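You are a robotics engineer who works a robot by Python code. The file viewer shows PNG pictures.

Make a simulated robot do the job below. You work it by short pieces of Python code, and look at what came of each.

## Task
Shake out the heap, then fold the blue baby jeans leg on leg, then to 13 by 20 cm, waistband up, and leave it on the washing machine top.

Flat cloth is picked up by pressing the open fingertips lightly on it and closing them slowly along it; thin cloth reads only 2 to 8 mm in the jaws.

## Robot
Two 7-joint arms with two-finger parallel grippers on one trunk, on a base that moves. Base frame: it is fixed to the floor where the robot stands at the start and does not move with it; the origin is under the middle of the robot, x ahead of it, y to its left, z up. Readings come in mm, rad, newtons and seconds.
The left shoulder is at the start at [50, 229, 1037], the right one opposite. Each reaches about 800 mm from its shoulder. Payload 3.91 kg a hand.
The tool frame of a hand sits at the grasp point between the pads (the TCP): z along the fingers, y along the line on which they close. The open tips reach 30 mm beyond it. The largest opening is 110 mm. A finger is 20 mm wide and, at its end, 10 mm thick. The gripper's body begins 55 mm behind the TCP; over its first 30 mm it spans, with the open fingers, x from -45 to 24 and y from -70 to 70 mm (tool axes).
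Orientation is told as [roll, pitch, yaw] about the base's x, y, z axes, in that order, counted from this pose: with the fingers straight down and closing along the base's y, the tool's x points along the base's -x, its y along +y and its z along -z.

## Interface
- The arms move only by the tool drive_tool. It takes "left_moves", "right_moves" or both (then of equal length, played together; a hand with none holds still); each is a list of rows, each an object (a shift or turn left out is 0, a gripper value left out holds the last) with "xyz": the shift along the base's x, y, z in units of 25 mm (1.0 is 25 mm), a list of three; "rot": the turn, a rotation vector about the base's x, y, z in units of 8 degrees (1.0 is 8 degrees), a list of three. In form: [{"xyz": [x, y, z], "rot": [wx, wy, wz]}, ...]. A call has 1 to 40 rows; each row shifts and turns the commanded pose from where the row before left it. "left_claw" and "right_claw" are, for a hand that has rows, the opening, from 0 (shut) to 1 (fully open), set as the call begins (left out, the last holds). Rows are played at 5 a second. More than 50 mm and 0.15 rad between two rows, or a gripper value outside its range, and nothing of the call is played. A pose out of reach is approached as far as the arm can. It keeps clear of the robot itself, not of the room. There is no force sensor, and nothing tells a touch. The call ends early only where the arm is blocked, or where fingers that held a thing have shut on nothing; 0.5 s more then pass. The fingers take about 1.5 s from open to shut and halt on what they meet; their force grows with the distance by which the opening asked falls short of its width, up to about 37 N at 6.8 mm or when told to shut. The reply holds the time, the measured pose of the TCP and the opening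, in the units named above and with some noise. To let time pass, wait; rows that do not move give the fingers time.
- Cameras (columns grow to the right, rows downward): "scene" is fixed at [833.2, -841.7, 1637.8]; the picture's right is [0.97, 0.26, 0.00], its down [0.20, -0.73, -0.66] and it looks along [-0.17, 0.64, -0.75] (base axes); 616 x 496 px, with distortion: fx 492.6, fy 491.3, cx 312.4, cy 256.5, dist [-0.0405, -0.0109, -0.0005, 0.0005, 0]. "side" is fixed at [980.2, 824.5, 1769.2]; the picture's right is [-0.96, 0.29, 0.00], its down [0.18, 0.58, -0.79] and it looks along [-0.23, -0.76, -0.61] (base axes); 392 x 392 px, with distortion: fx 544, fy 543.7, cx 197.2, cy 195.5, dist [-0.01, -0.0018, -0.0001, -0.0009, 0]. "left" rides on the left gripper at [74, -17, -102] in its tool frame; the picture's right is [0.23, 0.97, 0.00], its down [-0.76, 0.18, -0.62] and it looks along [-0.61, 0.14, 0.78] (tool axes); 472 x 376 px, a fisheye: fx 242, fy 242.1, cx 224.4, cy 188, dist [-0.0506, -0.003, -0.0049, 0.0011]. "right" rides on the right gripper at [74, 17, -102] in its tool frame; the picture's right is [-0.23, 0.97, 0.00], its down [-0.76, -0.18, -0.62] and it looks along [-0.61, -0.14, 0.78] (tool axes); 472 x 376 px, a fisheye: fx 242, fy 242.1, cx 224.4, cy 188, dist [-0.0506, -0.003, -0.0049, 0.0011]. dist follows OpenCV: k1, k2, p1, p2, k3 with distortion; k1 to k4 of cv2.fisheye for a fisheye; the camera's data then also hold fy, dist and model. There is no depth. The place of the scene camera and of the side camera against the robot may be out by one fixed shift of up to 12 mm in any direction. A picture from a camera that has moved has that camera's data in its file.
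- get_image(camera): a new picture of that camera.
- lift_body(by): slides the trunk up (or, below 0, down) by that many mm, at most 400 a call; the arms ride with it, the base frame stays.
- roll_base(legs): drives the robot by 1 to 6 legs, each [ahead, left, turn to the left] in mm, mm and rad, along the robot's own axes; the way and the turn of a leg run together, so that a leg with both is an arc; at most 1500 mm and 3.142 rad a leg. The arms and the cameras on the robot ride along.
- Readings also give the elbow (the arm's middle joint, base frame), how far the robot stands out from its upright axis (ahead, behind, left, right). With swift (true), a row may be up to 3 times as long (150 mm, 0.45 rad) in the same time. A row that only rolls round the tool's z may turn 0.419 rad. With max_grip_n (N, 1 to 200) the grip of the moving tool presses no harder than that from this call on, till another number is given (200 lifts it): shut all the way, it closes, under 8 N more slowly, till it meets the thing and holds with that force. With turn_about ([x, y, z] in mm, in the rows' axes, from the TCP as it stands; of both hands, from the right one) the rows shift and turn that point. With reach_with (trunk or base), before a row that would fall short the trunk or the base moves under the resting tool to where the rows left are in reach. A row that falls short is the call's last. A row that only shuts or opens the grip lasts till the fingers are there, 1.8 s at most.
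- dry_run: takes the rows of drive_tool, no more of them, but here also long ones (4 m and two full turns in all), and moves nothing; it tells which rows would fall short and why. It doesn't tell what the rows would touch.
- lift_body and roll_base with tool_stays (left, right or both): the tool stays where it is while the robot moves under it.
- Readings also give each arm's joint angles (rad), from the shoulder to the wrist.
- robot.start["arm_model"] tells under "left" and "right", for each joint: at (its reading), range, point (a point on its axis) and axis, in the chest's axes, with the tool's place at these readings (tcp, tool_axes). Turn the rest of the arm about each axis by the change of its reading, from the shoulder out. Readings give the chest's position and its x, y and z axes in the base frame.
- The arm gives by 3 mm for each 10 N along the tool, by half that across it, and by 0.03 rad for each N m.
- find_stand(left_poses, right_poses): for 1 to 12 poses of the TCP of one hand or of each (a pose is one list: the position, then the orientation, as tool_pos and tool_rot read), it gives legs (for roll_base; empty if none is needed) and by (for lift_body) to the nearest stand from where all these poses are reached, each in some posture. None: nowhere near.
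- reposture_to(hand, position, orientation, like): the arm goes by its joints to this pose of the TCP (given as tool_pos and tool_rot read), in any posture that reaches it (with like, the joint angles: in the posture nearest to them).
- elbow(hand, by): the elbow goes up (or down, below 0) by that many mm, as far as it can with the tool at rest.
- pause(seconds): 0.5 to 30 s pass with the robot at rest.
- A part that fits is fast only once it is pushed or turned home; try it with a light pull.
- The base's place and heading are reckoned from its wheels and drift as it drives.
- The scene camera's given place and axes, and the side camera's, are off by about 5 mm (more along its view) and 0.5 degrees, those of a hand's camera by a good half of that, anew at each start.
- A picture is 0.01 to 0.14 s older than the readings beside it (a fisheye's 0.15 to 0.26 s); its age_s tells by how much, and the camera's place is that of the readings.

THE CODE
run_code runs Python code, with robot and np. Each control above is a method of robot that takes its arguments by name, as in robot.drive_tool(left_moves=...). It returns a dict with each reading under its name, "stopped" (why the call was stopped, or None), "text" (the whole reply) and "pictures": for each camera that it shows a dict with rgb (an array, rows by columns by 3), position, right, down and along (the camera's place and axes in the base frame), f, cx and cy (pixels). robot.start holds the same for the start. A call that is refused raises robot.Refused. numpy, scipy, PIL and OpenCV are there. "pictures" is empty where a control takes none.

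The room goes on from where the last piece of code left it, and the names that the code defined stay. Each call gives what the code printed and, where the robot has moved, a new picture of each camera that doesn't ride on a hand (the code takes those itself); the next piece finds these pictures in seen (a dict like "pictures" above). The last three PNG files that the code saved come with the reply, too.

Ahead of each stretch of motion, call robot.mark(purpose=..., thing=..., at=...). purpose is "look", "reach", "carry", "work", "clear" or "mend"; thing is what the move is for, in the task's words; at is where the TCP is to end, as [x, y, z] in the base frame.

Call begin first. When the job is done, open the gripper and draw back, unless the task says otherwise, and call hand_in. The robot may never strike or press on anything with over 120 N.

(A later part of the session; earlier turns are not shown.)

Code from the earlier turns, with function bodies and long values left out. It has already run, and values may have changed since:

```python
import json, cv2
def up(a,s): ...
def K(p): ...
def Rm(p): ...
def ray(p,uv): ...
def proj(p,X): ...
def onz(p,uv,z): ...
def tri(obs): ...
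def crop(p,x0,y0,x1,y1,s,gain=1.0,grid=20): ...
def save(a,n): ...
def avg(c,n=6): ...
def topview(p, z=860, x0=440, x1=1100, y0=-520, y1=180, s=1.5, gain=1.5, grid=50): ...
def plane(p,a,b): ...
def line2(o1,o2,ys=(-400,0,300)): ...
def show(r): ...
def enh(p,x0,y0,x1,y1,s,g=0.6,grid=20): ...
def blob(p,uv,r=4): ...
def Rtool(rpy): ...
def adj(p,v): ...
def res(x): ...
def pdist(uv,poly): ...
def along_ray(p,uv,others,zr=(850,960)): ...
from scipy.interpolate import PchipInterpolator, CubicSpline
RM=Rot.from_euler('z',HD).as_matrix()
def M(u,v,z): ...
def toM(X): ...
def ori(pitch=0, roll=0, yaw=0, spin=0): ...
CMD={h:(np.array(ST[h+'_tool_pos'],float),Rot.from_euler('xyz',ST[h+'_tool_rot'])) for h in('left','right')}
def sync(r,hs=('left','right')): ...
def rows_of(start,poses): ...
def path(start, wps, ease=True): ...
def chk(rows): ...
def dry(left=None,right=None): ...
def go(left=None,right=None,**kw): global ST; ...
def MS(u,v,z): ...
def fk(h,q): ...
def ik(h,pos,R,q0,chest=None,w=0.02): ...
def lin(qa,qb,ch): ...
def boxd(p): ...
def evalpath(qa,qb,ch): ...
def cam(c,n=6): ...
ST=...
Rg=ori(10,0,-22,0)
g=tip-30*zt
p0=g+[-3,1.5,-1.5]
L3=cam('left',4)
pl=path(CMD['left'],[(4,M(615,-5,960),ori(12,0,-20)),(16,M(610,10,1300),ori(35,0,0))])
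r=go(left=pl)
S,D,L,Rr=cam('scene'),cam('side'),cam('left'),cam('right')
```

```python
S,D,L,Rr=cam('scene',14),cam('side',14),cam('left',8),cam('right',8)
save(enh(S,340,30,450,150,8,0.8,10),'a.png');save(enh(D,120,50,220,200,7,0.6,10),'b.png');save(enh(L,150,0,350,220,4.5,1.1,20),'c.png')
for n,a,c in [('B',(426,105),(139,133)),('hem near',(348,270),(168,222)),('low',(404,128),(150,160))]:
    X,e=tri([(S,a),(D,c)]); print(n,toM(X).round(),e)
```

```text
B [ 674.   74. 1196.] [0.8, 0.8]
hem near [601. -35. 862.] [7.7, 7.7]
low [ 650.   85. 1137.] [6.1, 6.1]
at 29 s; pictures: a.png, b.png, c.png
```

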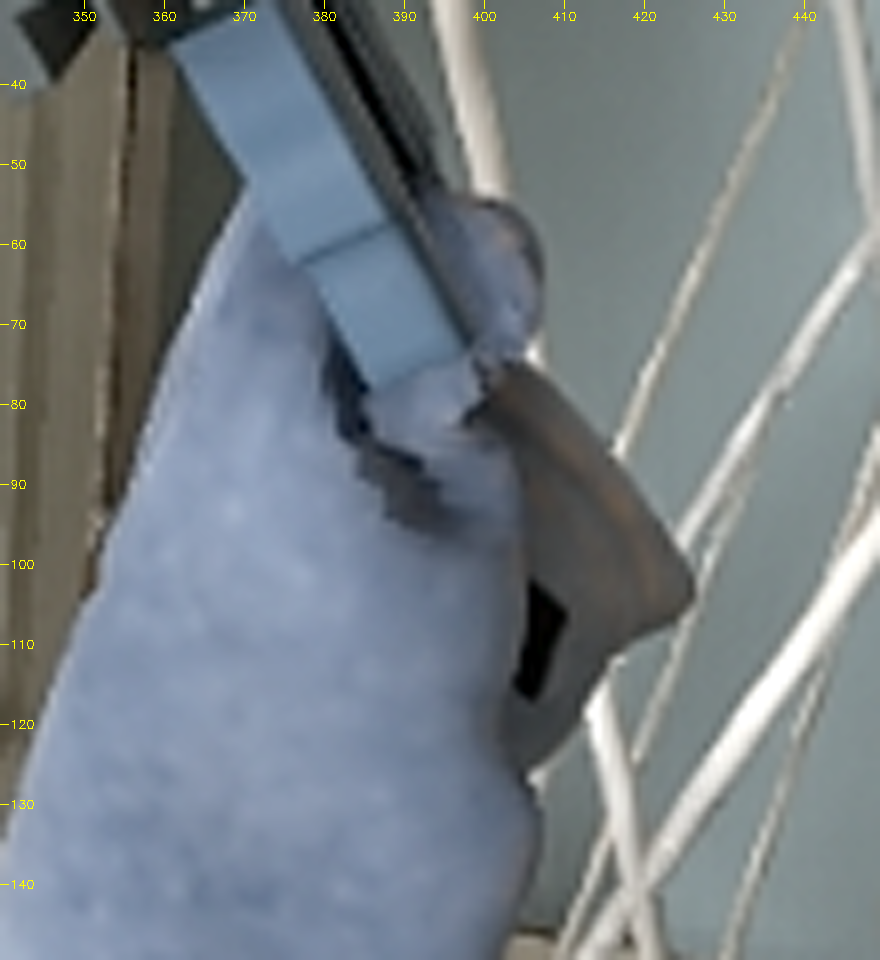

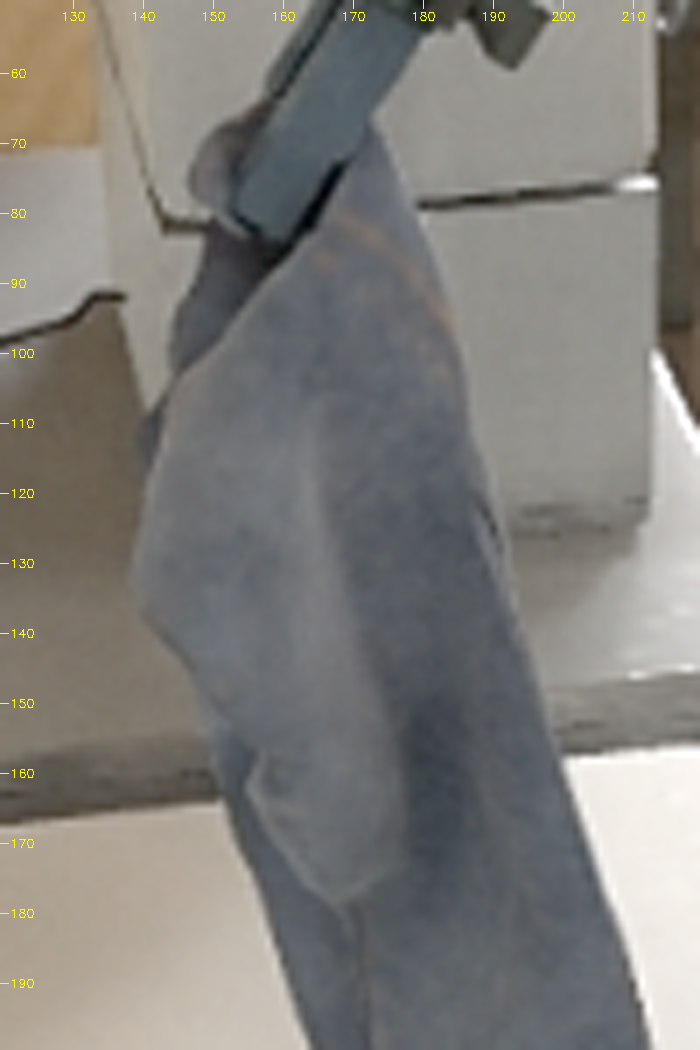

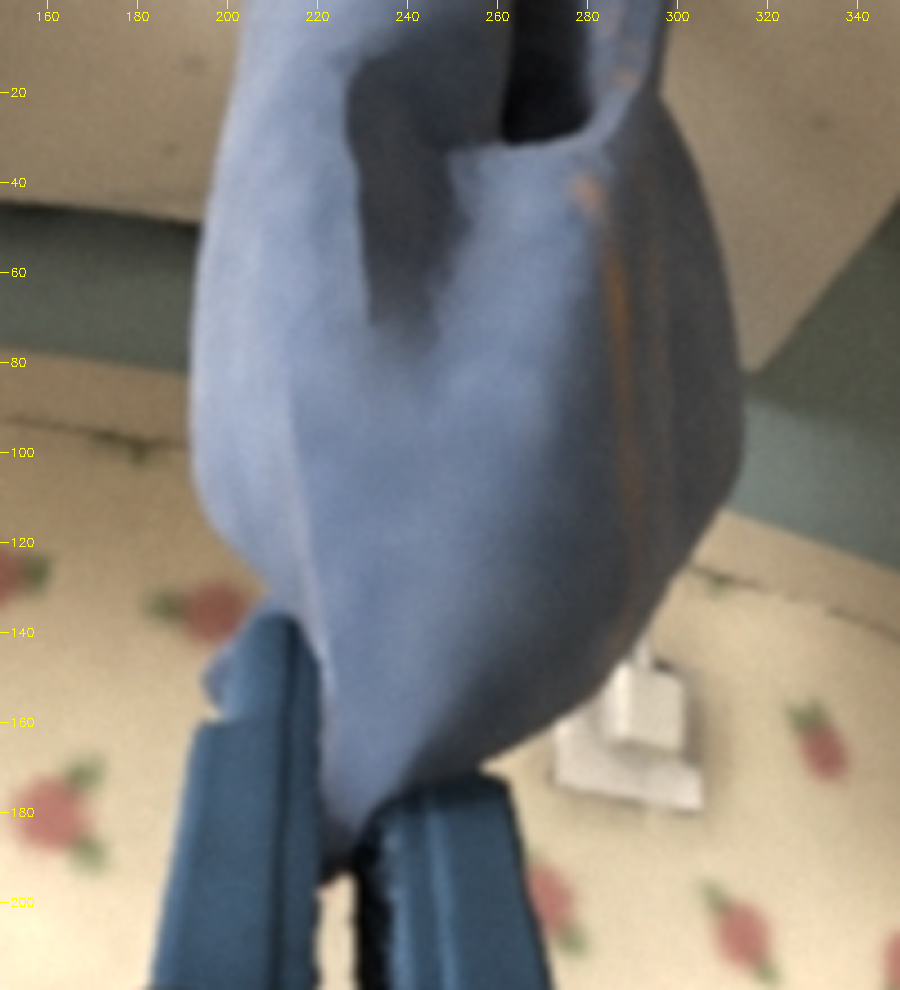

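```python
from scipy.interpolate import CubicHermiteSpline
PAR={'left':np.array([610,10,1300,35,0,0,0.]),'right':np.r_[toM(CMD['right'][0]),0,0,0,0.]}
def pathM(h,wps,e0=0.4,e1=0.3):
    t=[0]+[w[0] for w in wps]; Y=np.array([PAR[h]]+[w[1] for w in wps],float)
    d=PchipInterpolator(t,Y).derivative()(t); d[0]*=e0; d[-1]*=e1
    f=CubicHermiteSpline(t,Y,d); return [f(i) for i in range(1,t[-1]+1)]
def poses(ys): return None if ys is None else [(M(*y[:3]),ori(*y[3:])) for y in ys]
def dryM(l=None,r=None):
    for h,y in(('left',l),('right',r)):
        if y is not None: print(h,chk(rows_of(CMD[h],poses(y))))
    return 'every row' in dry(poses(l),poses(r))['text']
def goM(l=None,r=None,**kw):
    res=go(poses(l),poses(r),**kw)
    if l is not None: PAR['left']=np.array(l[-1])
    if r is not None: PAR['right']=np.array(r[-1])
    return res
l=pathM('left',[(26,[545,115,1315,0,0,0,170])],0.7,0.6)
rr=pathM('right',[(26,[385,-55,1215,55,0,35,0])])
if dryM(l,rr):
    robot.mark(purpose='reach',thing='other waistband corner of the jeans',at=M(*rr[-1][:3]).tolist())
    r=goM(l,rr); print(r['left_joint angles'],r['right_joint angles'])
    import time; time.sleep(2)
    S,D,L,Rr=cam('scene',8),cam('side',8),cam('left',4),cam('right',8)
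    save(enh(S,180,0,420,280,3.5,0.8),'a.png');save(enh(D,140,40,340,320,3.5,0.7),'b.png');save(enh(Rr,0,0,472,376,2.5,0.9,40),'c.png')
```

```text
left (np.float64(5.6), np.float64(0.137))
right (np.float64(11.3), np.float64(0.058))
every row is in reach
left M [ 543.6  115.1 1315.2] err [-1.4  0.2  0.2] 0.003 w 5.9 elbow [ 286.  239. 1411.]
right M [ 385.8  -54.4 1214.7] err [ 0.9  0.5 -0.3] 0.005 w 109.9 elbow [ 236. -444. 1323.]
stopped None t 34.8 chest [169.0, -119.5, 1196.5]
[2.377, 0.051, -2.293, 0.719, -0.597, 1.831, 0.318] [2.204, 0.869, -1.63, 2.447, -1.857, 1.051, -1.93]
at 36 s; pictures: scene, side, a.png, b.png, c.png
```

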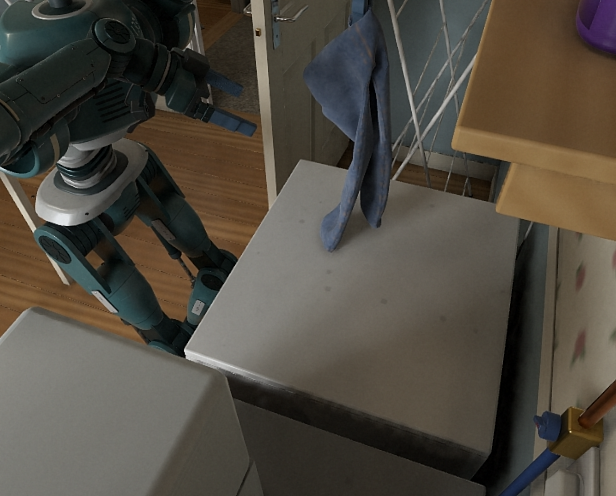

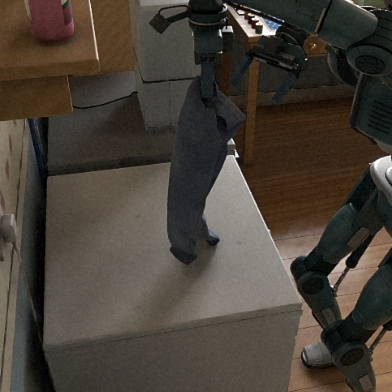

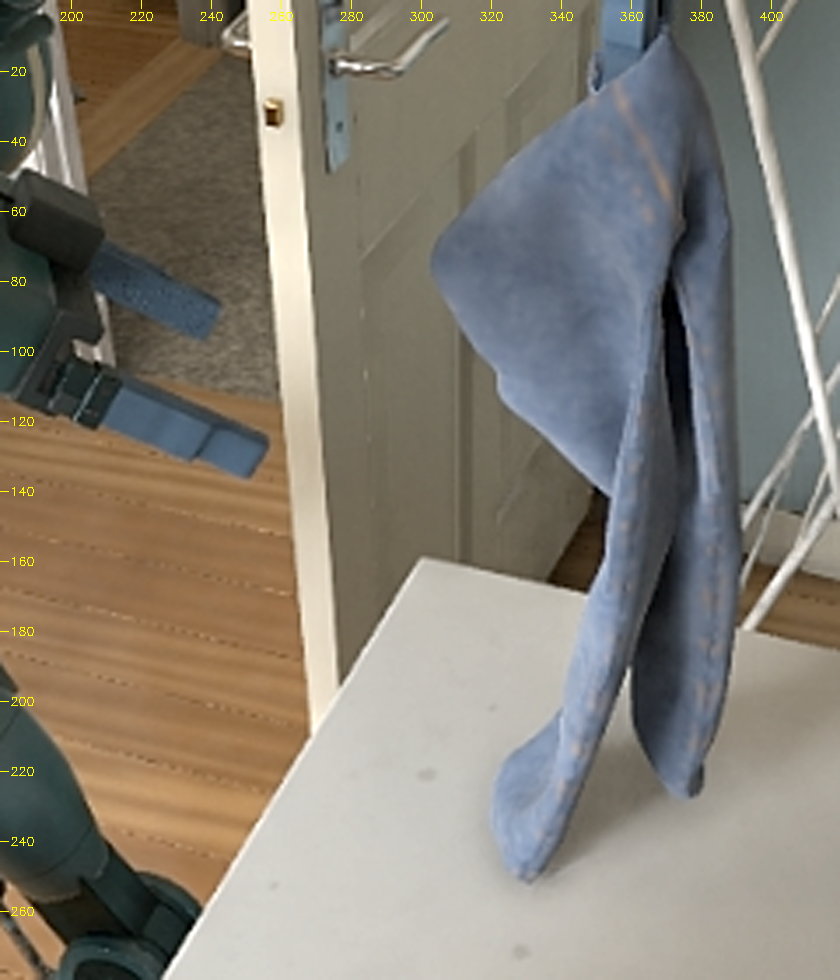

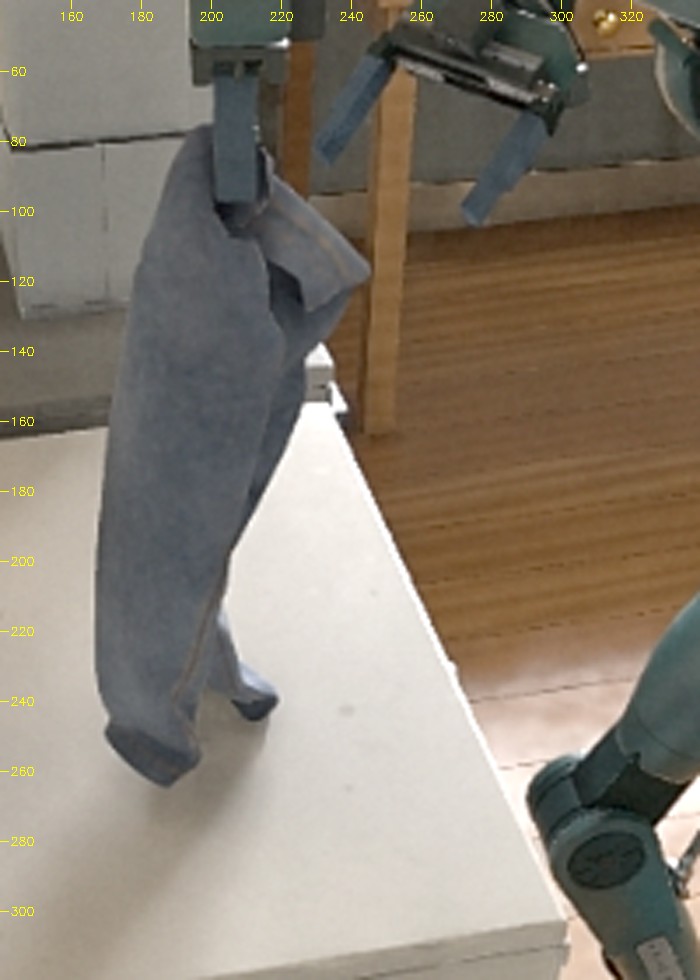

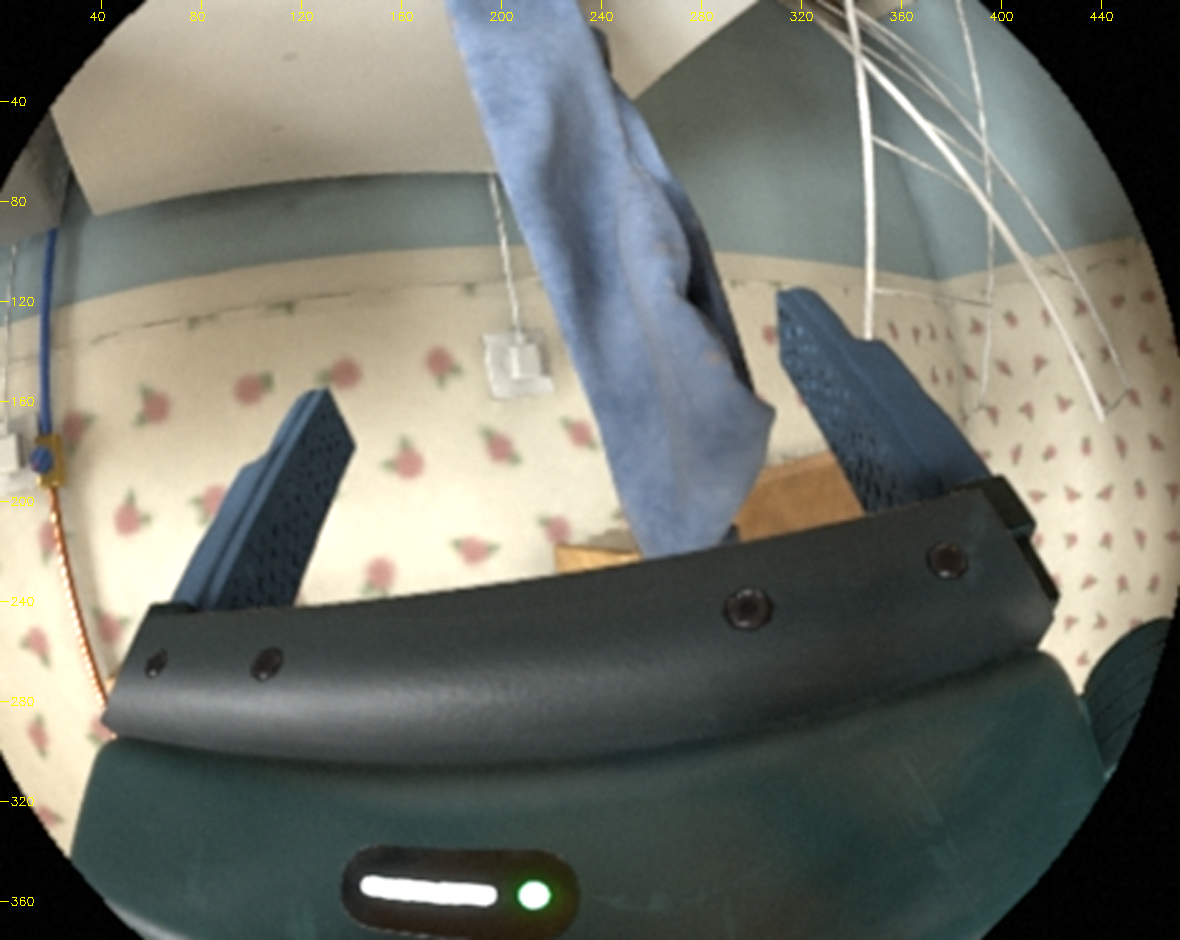

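```python
S,D,L,Rr=cam('scene',16),cam('side',24),cam('left',10),cam('right',12)
def enh2(p,x0,y0,x1,y1,s,lo=20,hi=130,grid=10,sharp=0.8):
    a=p['rgb'].astype(float); a=a+sharp*(a-cv2.GaussianBlur(a,(0,0),1.2)); q=dict(p); q['rgb']=(np.clip((a-lo)/(hi-lo),0,1)*255).astype(np.uint8); return crop(q,x0,y0,x1,y1,s,1.0,grid)
save(np.hstack([enh2(D,180,70,255,160,9,25,110),enh2(D,155,190,230,280,9,25,110)]),'a.png')
save(np.hstack([enh2(L,130,0,340,220,3.5,10,170,20),enh2(Rr,160,10,330,230,3.5,20,190,20)]),'b.png')
save(np.hstack([enh2(S,295,0,395,150,6,20,150),enh2(S,300,120,400,270,6,20,150)]),'c.png')
X,e=tri([(S,(303,74)),(D,(245,117)),(Rr,(309,165))]); print(toM(X).round(),e)
```

```text
[ 456.   83. 1213.] [5.8, 1.4, 6.5]
at 36 s; pictures: a.png, b.png, c.png
```

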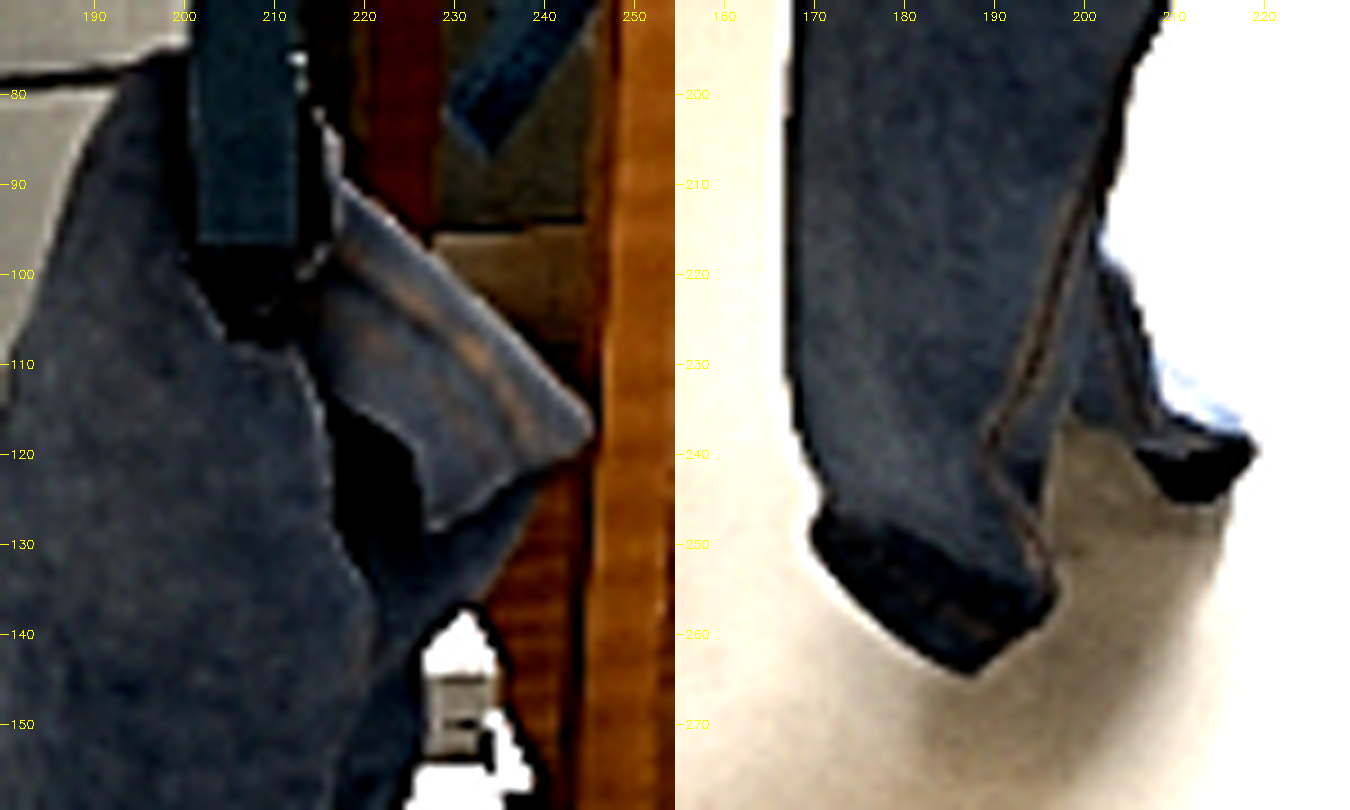

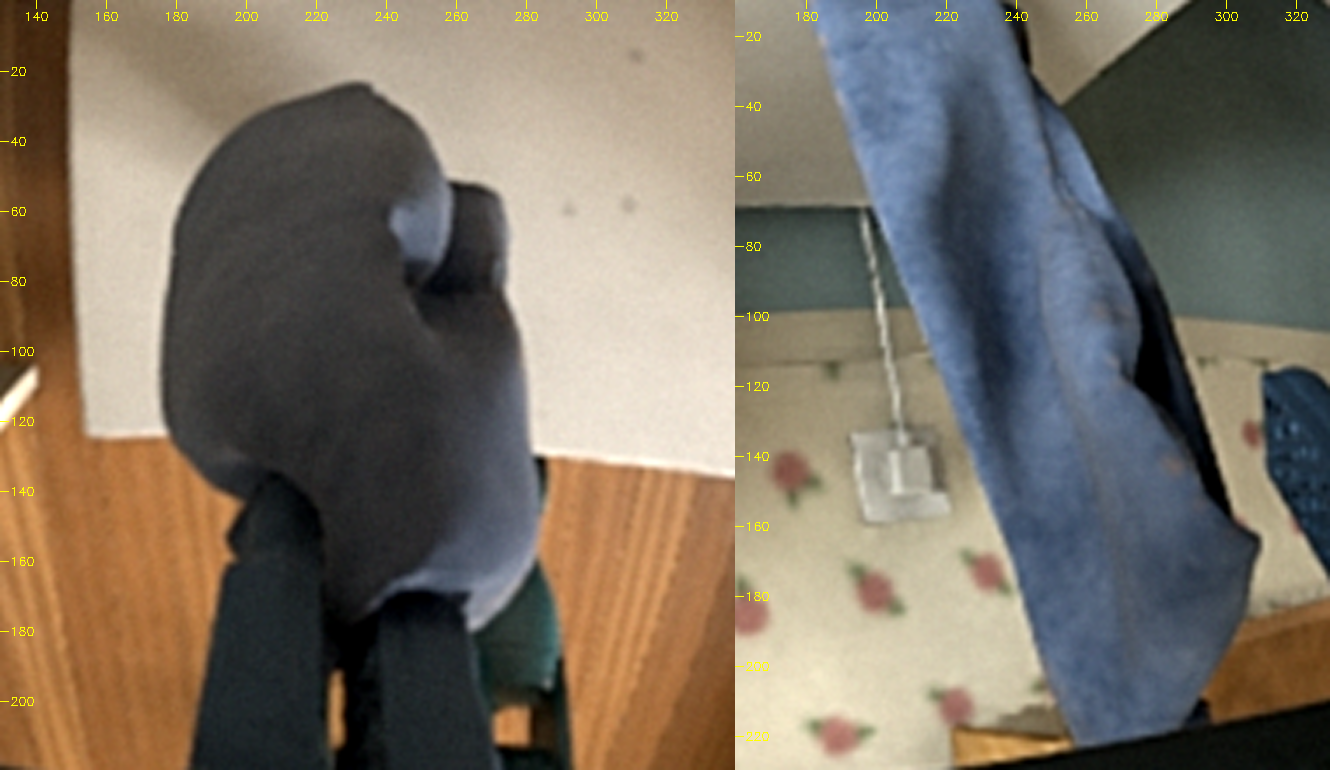

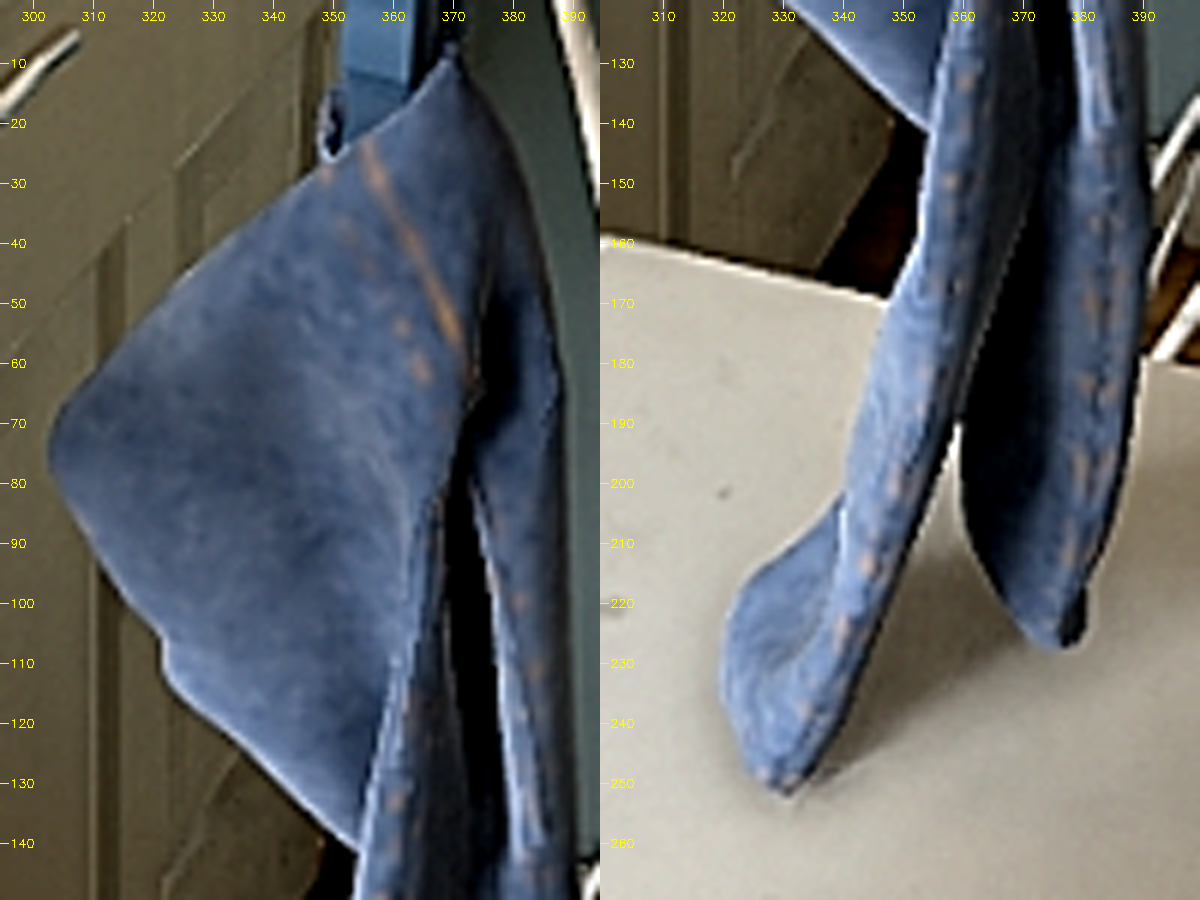

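```python
def epi(p,uv,q,img,x0,y0,s,col,zr=(1100,1320),step=20):
    for z in range(zr[0],zr[1],step):
        X=onz(p,uv,z)[0]; w=proj(q,X)[0]; c=(int((w[0]-x0+.5)*s),int((w[1]-y0+.5)*s)); cv2.circle(img,c,2,col,-1)
        if z%40==0: cv2.putText(img,str(z),(c[0]+3,c[1]),0,.35,col,1)
im=enh2(Rr,200,60,340,230,6,20,190,20); im2=enh2(S,285,10,385,150,7,20,150)
for uv,col in [((245,117),(255,0,0)),((227,128),(0,255,0)),((237,122),(255,255,0)),((226,141),(255,0,255))]:
    epi(D,uv,Rr,im,200,60,6,col,step=10); epi(D,uv,S,im2,285,10,7,col,step=10)
save(im,'a.png'); save(im2,'b.png')
for n,a,c in [('Bfold',(303,74),(245,117)),('hemA low',(376,227),(186,264)),('hemB low',(330,252),(213,245))]:
    X,e=tri([(S,a),(D,c)]); print(n,toM(X).round(),e)
```

```text
Bfold [ 457.   79. 1209.] [1.4, 1.4]
hemA low [602. 116. 852.] [11.3, 11.3]
hemB low [519.  37. 823.] [13.0, 13.0]
at 36 s; pictures: a.png, b.png
```

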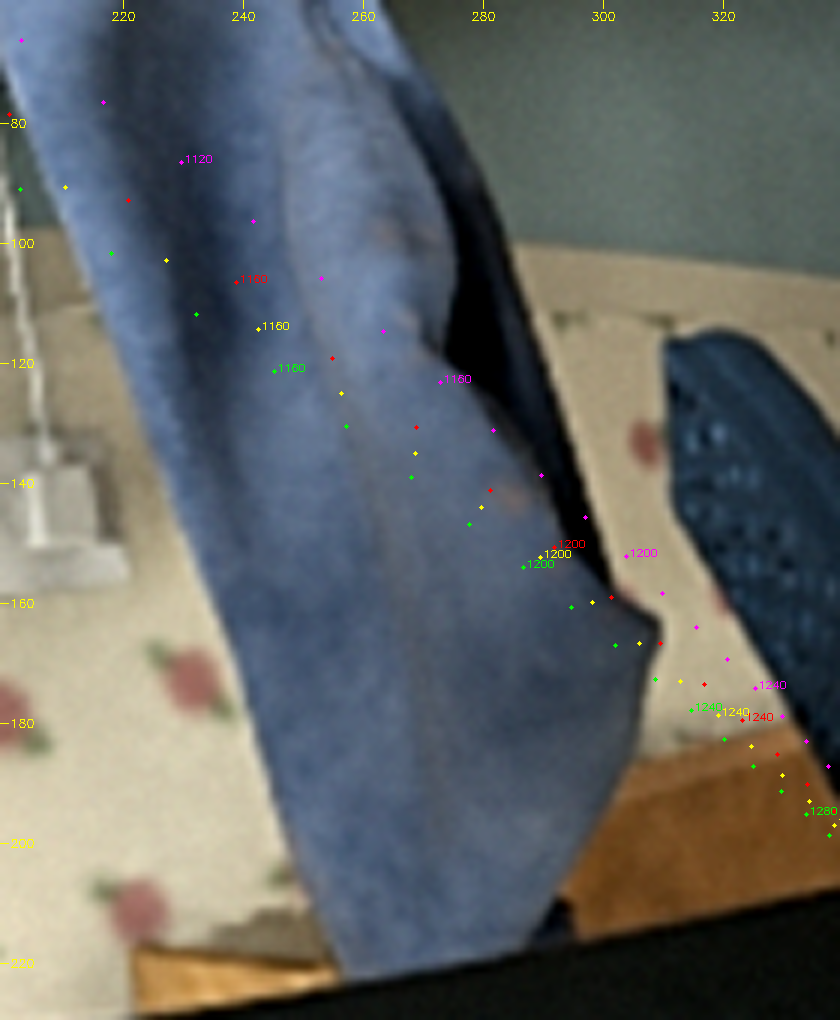

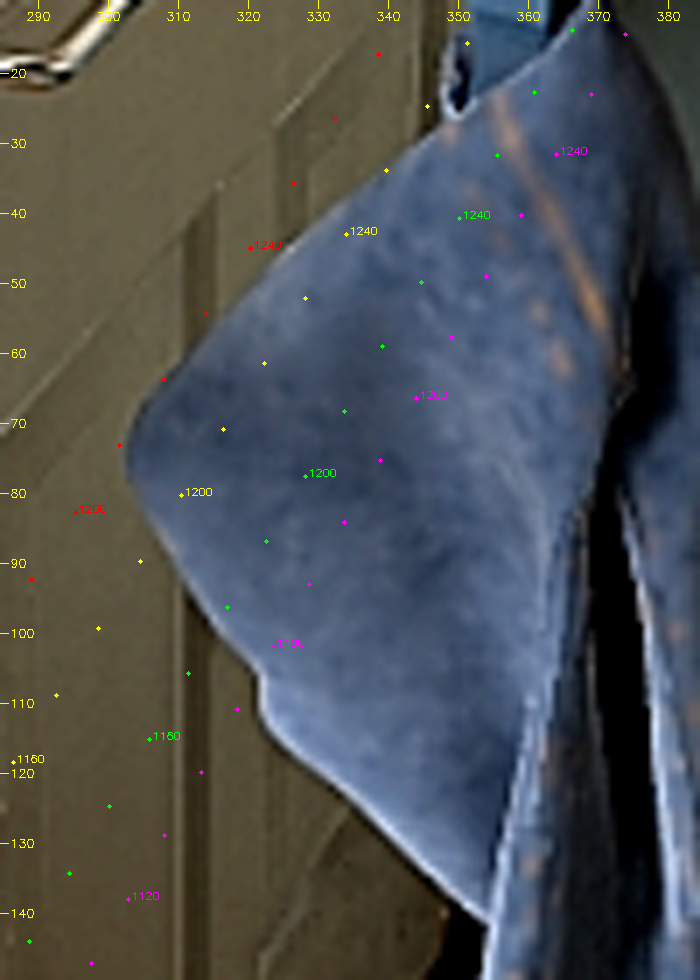

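```python
top=[(217,89),(245,116)]; 
for uv in [(308,64),(320,50),(335,37),(346,29)]:
    X,e=along_ray(S,uv,[(D,top),(Rr,[(309,165),(305,187),(297,203),(287,217),(270,240)])],(1150,1320)); print('top',uv,toM(X).round(),e)
for uv in [(305,82),(312,94),(321,105),(324,114),(340,129)]:
    X,e=along_ray(S,uv,[(D,[(244,118),(238,123),(231,136),(226,142),(226,158),(214,180)]),(Rr,[(309,165),(300,158),(290,141),(280,126),(271,117),(275,105),(268,82),(255,65)])],(1080,1260)); print('side',uv,toM(X).round(),e)
def onM(p,uv,ax,val):
    d=ray(p,uv)[0]@RM; o=toM(p['position']); return (o+d*(val-o[ax])/d[ax]).round()
for v in (70,90,110): print('crotch',onM(S,(372,68),1,v),'flytop',onM(S,(354,24),1,v),'hemB',onM(S,(330,252),1,v),'hemA',onM(S,(376,227),1,v))
print(toM(onz(S,(330,252),857)[0]))
```

```text
top (308, 64) [ 462.   94. 1220.] [0.9 0.1]
top (320, 50) [ 481.  102. 1245.] [0.2 0.2]
top (335, 37) [ 509.   96. 1274.] [0.2 0.4]
top (346, 29) [ 526.   99. 1288.] [2.3 1. ]
side (305, 82) [ 463.   76. 1196.] [1.7 0.8]
side (312, 94) [ 475.   76. 1175.] [1.5 1.3]
side (321, 105) [ 492.   79. 1155.] [0.9 0.7]
side (324, 114) [ 494.   91. 1130.] [1.1 0.3]
side (340, 129) [ 521.  110. 1091.] [1.  1.3]
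crotch [ 580.   70. 1246.] flytop [ 546.   70. 1311.] hemB [522.  70. 781.] hemA [620.  70. 897.]
crotch [ 576.   90. 1235.] flytop [ 541.   90. 1302.] hemB [516.  90. 758.] hemA [617.  90. 877.]
crotch [ 571.  110. 1224.] flytop [ 535.  110. 1293.] hemB [510. 110. 734.] hemA [614. 110. 857.]
[541.379   4.92  857.   ]
at 36 s; pictures: none, as the robot has not moved
```

```python
Lw=[[545,115,1315,0,0,0,170],[545,115,1315,0,0,0,170],[570,110,1340,15,0,0,85],[590,100,1370,28,0,-10,10],[575,185,1370,25,15,-10,10],[575,100,1220,28,0,-15,15],[575,-50,1070,30,-10,-15,10],[575,-150,980,33,-20,-15,10],[575,-215,915,35,-25,-15,10]]
Rw=[[420,72,1236,72,0,15,0],[476,88,1217,72,0,15,0],[450,90,1280,58,0,15,0],[425,100,1370,45,0,15,-10],[408,185,1370,45,20,15,-10],[408,100,1220,45,10,15,-10],[408,-50,1070,42,0,15,-10],[408,-150,980,40,0,15,-10],[408,-215,915,40,0,15,-10]]
dryM([np.array(y,float) for y in Lw],[np.array(y,float) for y in Rw])
ql=np.array(ST['left_joint angles']);qr=np.array(ST['right_joint angles'])
for a,c in zip(Lw,Rw):
    ql,e1,el=ik('left',M(*a[:3]),ori(*a[3:]),ql); qr,e2,er=ik('right',M(*c[:3]),ori(*c[3:]),qr); print(ql,e1,el,'|',qr,e2,er)
```

```text
left (np.float64(212.1), np.float64(1.502))
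right (np.float64(212.1), np.float64(0.457))
every row is in reach
[ 2.37  0.05 -2.29  0.71 -0.6   1.84  0.31] 0.0 [ 288.  238. 1410.] | [ 2.2   0.18 -1.67  2.17 -2.29  1.51 -1.26] 0.0 [ 313. -256. 1377.]
[ 2.37  0.05 -2.29  0.71 -0.6   1.84  0.31] 0.0 [ 288.  238. 1410.] | [ 2.12  0.15 -1.76  2.   -2.4   1.38 -1.32] 0.0 [ 328. -247. 1355.]
[ 2.39  0.11 -2.11  0.8  -0.86  1.67 -1.09] 0.0 [ 281.  256. 1416.] | [ 2.2   0.17 -1.53  1.85 -1.95  1.43 -1.62] 0.0 [ 313. -252. 1378.]
[ 2.39  0.18 -1.94  0.87 -1.06  1.51 -2.5 ] 0.0 [ 279.  276. 1416.] | [ 2.3   0.06 -1.33  1.47 -1.61  1.62 -1.75] 0.0 [ 292. -219. 1406.]
[ 2.47  0.3  -2.05  1.02 -1.18  1.6  -2.63] 0.0 [ 257.  313. 1427.] | [ 2.24 -0.08 -1.27  1.37 -1.65  1.43 -1.49] 0.0 [ 299. -176. 1393.]
[ 2.3   0.4  -2.04  1.46 -1.2   1.15 -2.19] 0.0 [ 285.  344. 1385.] | [ 2.07  0.18 -1.47  1.94 -1.83  1.41 -1.29] 0.0 [ 332. -254. 1347.]
[ 2.02  0.09 -2.09  1.41 -1.41  0.78 -1.87] 0.0 [ 345.  249. 1324.] | [ 1.88  0.59 -1.8   2.39 -2.18  1.36 -1.3 ] 0.0 [ 320. -375. 1274.]
[ 1.79 -0.16 -2.15  1.17 -1.57  0.55 -1.64] 0.0 [ 361.  173. 1251.] | [ 1.72  0.97 -2.05  2.46 -2.53  1.14 -1.46] 0.0 [ 251. -466. 1215.]
[ 1.52 -0.35 -2.13  0.82 -1.66  0.48 -1.65] 0.0 [ 347.  116. 1172.] | [ 1.59  1.19 -2.19  2.37 -2.78  0.91 -1.55] 0.0 [ 193. -501. 1188.]
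at 36 s; pictures: scene, side
```

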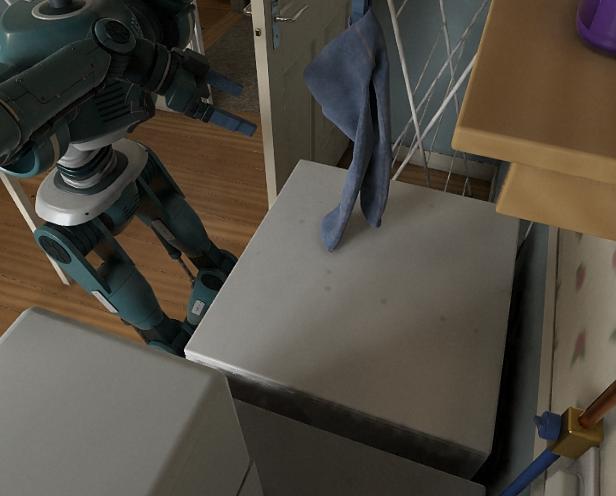

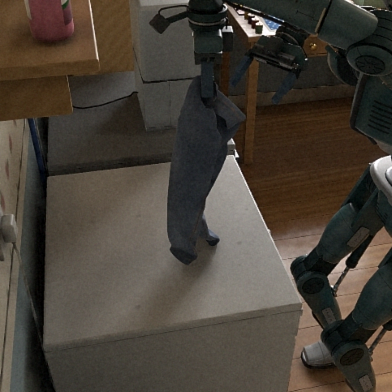

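```python
rr=pathM('right',[(8,[405,82,1240,72,0,8,0])])
if dryM(None,rr):
    robot.mark(purpose='reach',thing='other waistband corner of the jeans',at=M(476,88,1217).tolist())
    r=goM(None,rr,right_claw=0.75)
    S,D,Rr2=cam('scene',6),cam('side',12),cam('right',12)
    save(enh2(Rr2,110,0,350,240,4.5,10,180,20),'a.png'); save(np.hstack([enh2(D,180,50,290,160,6,25,110),enh2(S,260,0,370,110,6,20,150)]),'b.png')
    print(proj(Rr2,[M(457,82,1210),M(476,88,1217),M(490,105,1195)]))
```

```text
right (np.float64(23.1), np.float64(0.091))
every row is in reach
right M [ 405.9   81.9 1240.1] err [ 0.8 -0.1  0.1] 0.002 w 83.2 elbow [ 299. -218. 1398.]
stopped None t 38.5 chest [168.8, -119.9, 1197.1]
[[208.951 119.619]
 [218.242 125.135]
 [231.467  94.961]]
at 39 s; pictures: scene, side, a.png, b.png
```

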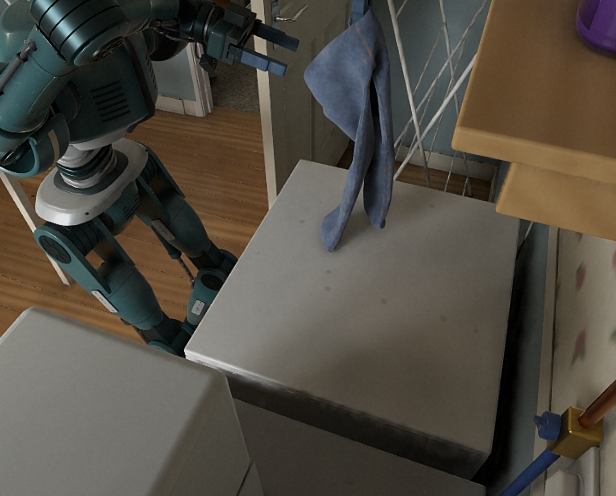

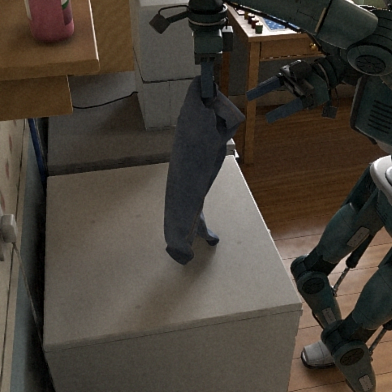

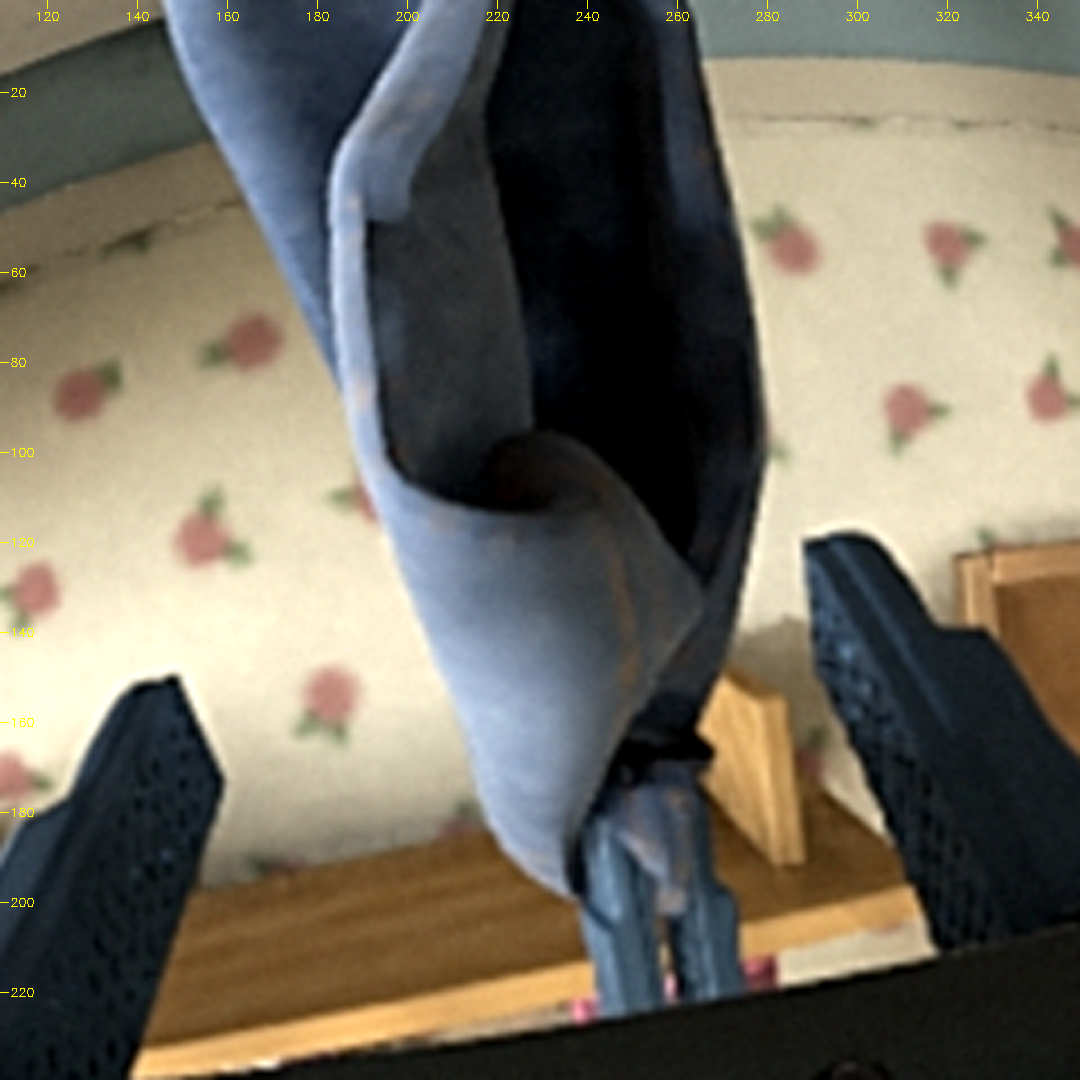

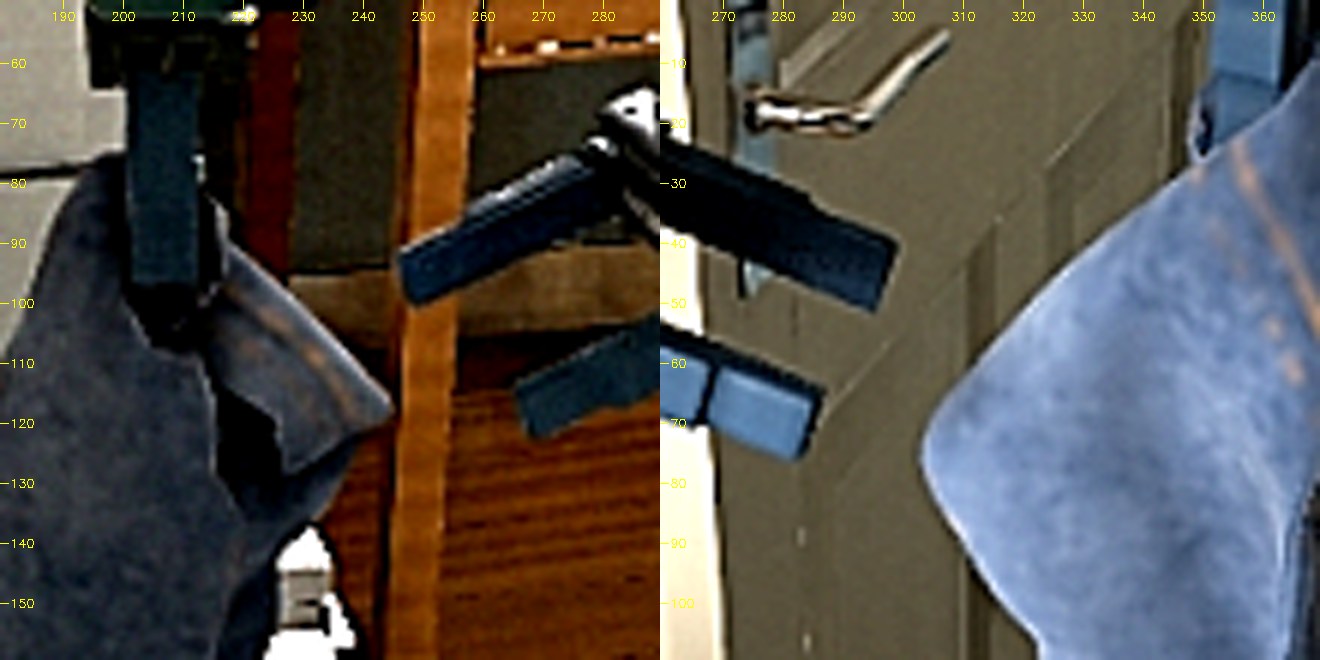

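```python
spoly=[(346,29),(335,37),(320,50),(308,64),(303,72),(303,77),(305,82),(312,94),(321,105),(324,114),(340,129)]
dpoly=[(217,89),(232,102),(245,116),(244,119),(237,122),(227,128),(225,119),(216,113)]
for uv in [(188,50),(190,75),(194,95),(199,105),(208,111),(222,114),(236,114),(266,135),(255,115),(245,103),(229,96),(218,105)]:
    X,e=along_ray(Rr2,uv,[(S,spoly)],(1100,1300)); 
    d=ray(Rr2,uv)[0]; ts=np.arange(110,280,1.0); XX=Rr2['position']+ts[:,None]*d
    es=np.array([pdist(w,spoly) for w in proj(S,XX)]); ed=np.array([pdist(w,dpoly) for w in proj(D,XX)])
    i,j=es.argmin(),ed.argmin(); print(uv,'scene',toM(XX[i]).round(),es[i].round(1),'side',toM(XX[j]).round(),ed[j].round(1),proj(D,XX[j]).round())
X,e=tri([(Rr2,(266,135)),(Rr,(309,165))]); print(toM(X).round(),e,proj(D,X),proj(S,X))
print(toM(Rr2['position']))
```

```text
(188, 50) scene [ 495.   78. 1145.] 0.2 side [ 481.   78. 1149.] 16.5 [[232. 144.]]
(190, 75) scene [ 480.   75. 1171.] 0.0 side [ 488.   75. 1170.] 6.9 [[229. 135.]]
(194, 95) scene [ 468.   75. 1189.] 0.2 side [ 489.   74. 1188.] 0.0 [[228. 127.]]
(199, 105) scene [ 462.   77. 1198.] 0.1 side [ 495.   76. 1197.] 0.1 [[226. 124.]]
(208, 111) scene [ 457.   83. 1204.] 0.1 side [ 471.   83. 1204.] 0.0 [[238. 121.]]
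(222, 114) scene [ 455.   92. 1208.] 0.1 side [ 476.   93. 1209.] 0.1 [[237. 122.]]
(236, 114) scene [ 456.  102. 1210.] 0.2 side [ 502.  107. 1213.] 0.0 [[226. 125.]]
(266, 135) scene [ 473.  124. 1233.] 0.1 side [ 472.  123. 1232.] 0.0 [[244. 119.]]
(255, 115) scene [ 458.  115. 1214.] 0.1 side [ 505.  124. 1217.] 0.1 [[228. 128.]]
(245, 103) scene [ 452.  109. 1204.] 0.0 side [ 502.  117. 1204.] 3.4 [[228. 131.]]
(229, 96) scene [ 451.   99. 1197.] 0.2 side [ 499.  104. 1195.] 3.8 [[227. 132.]]
(218, 105) scene [ 454.   90. 1201.] 0.2 side [ 490.   92. 1201.] 0.0 [[231. 126.]]
[ 486.  125. 1227.] [8.2, 8.2] [[236.948 122.74 ]] [[327.073  54.746]]
[ 283.811   83.306 1201.2  ]
at 39 s; pictures: none, as the robot has not moved
```

```python
rr=pathM('right',[(5,[415,65,1186,87,0,12,0]),(10,[479,78,1181,88,0,12,0])])
if dryM(None,rr):
    robot.mark(purpose='reach',thing='other waistband corner of the jeans',at=M(479,78,1181).tolist())
    r=goM(None,rr,right_claw=0.38); print(r['right_joint angles'])
    S,D,Rr3=cam('scene',6),cam('side',10),cam('right',8)
    save(enh2(Rr3,110,20,350,260,4,10,180,20),'a.png'); save(np.hstack([enh2(D,180,60,290,170,6,25,110),enh2(S,260,20,370,130,6,20,150)]),'b.png')
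```

```text
right (np.float64(17.2), np.float64(0.071))
every row is in reach
right M [ 480.1   78.6 1180.8] err [ 1.1  0.5 -0.2] 0.005 w 41.2 elbow [ 313. -192. 1378.]
stopped None t 41.5 chest [169.1, -119.7, 1196.6]
[2.229, -0.031, -2.101, 2.063, -2.672, 1.51, -0.857]
at 42 s; pictures: scene, side, a.png, b.png
```

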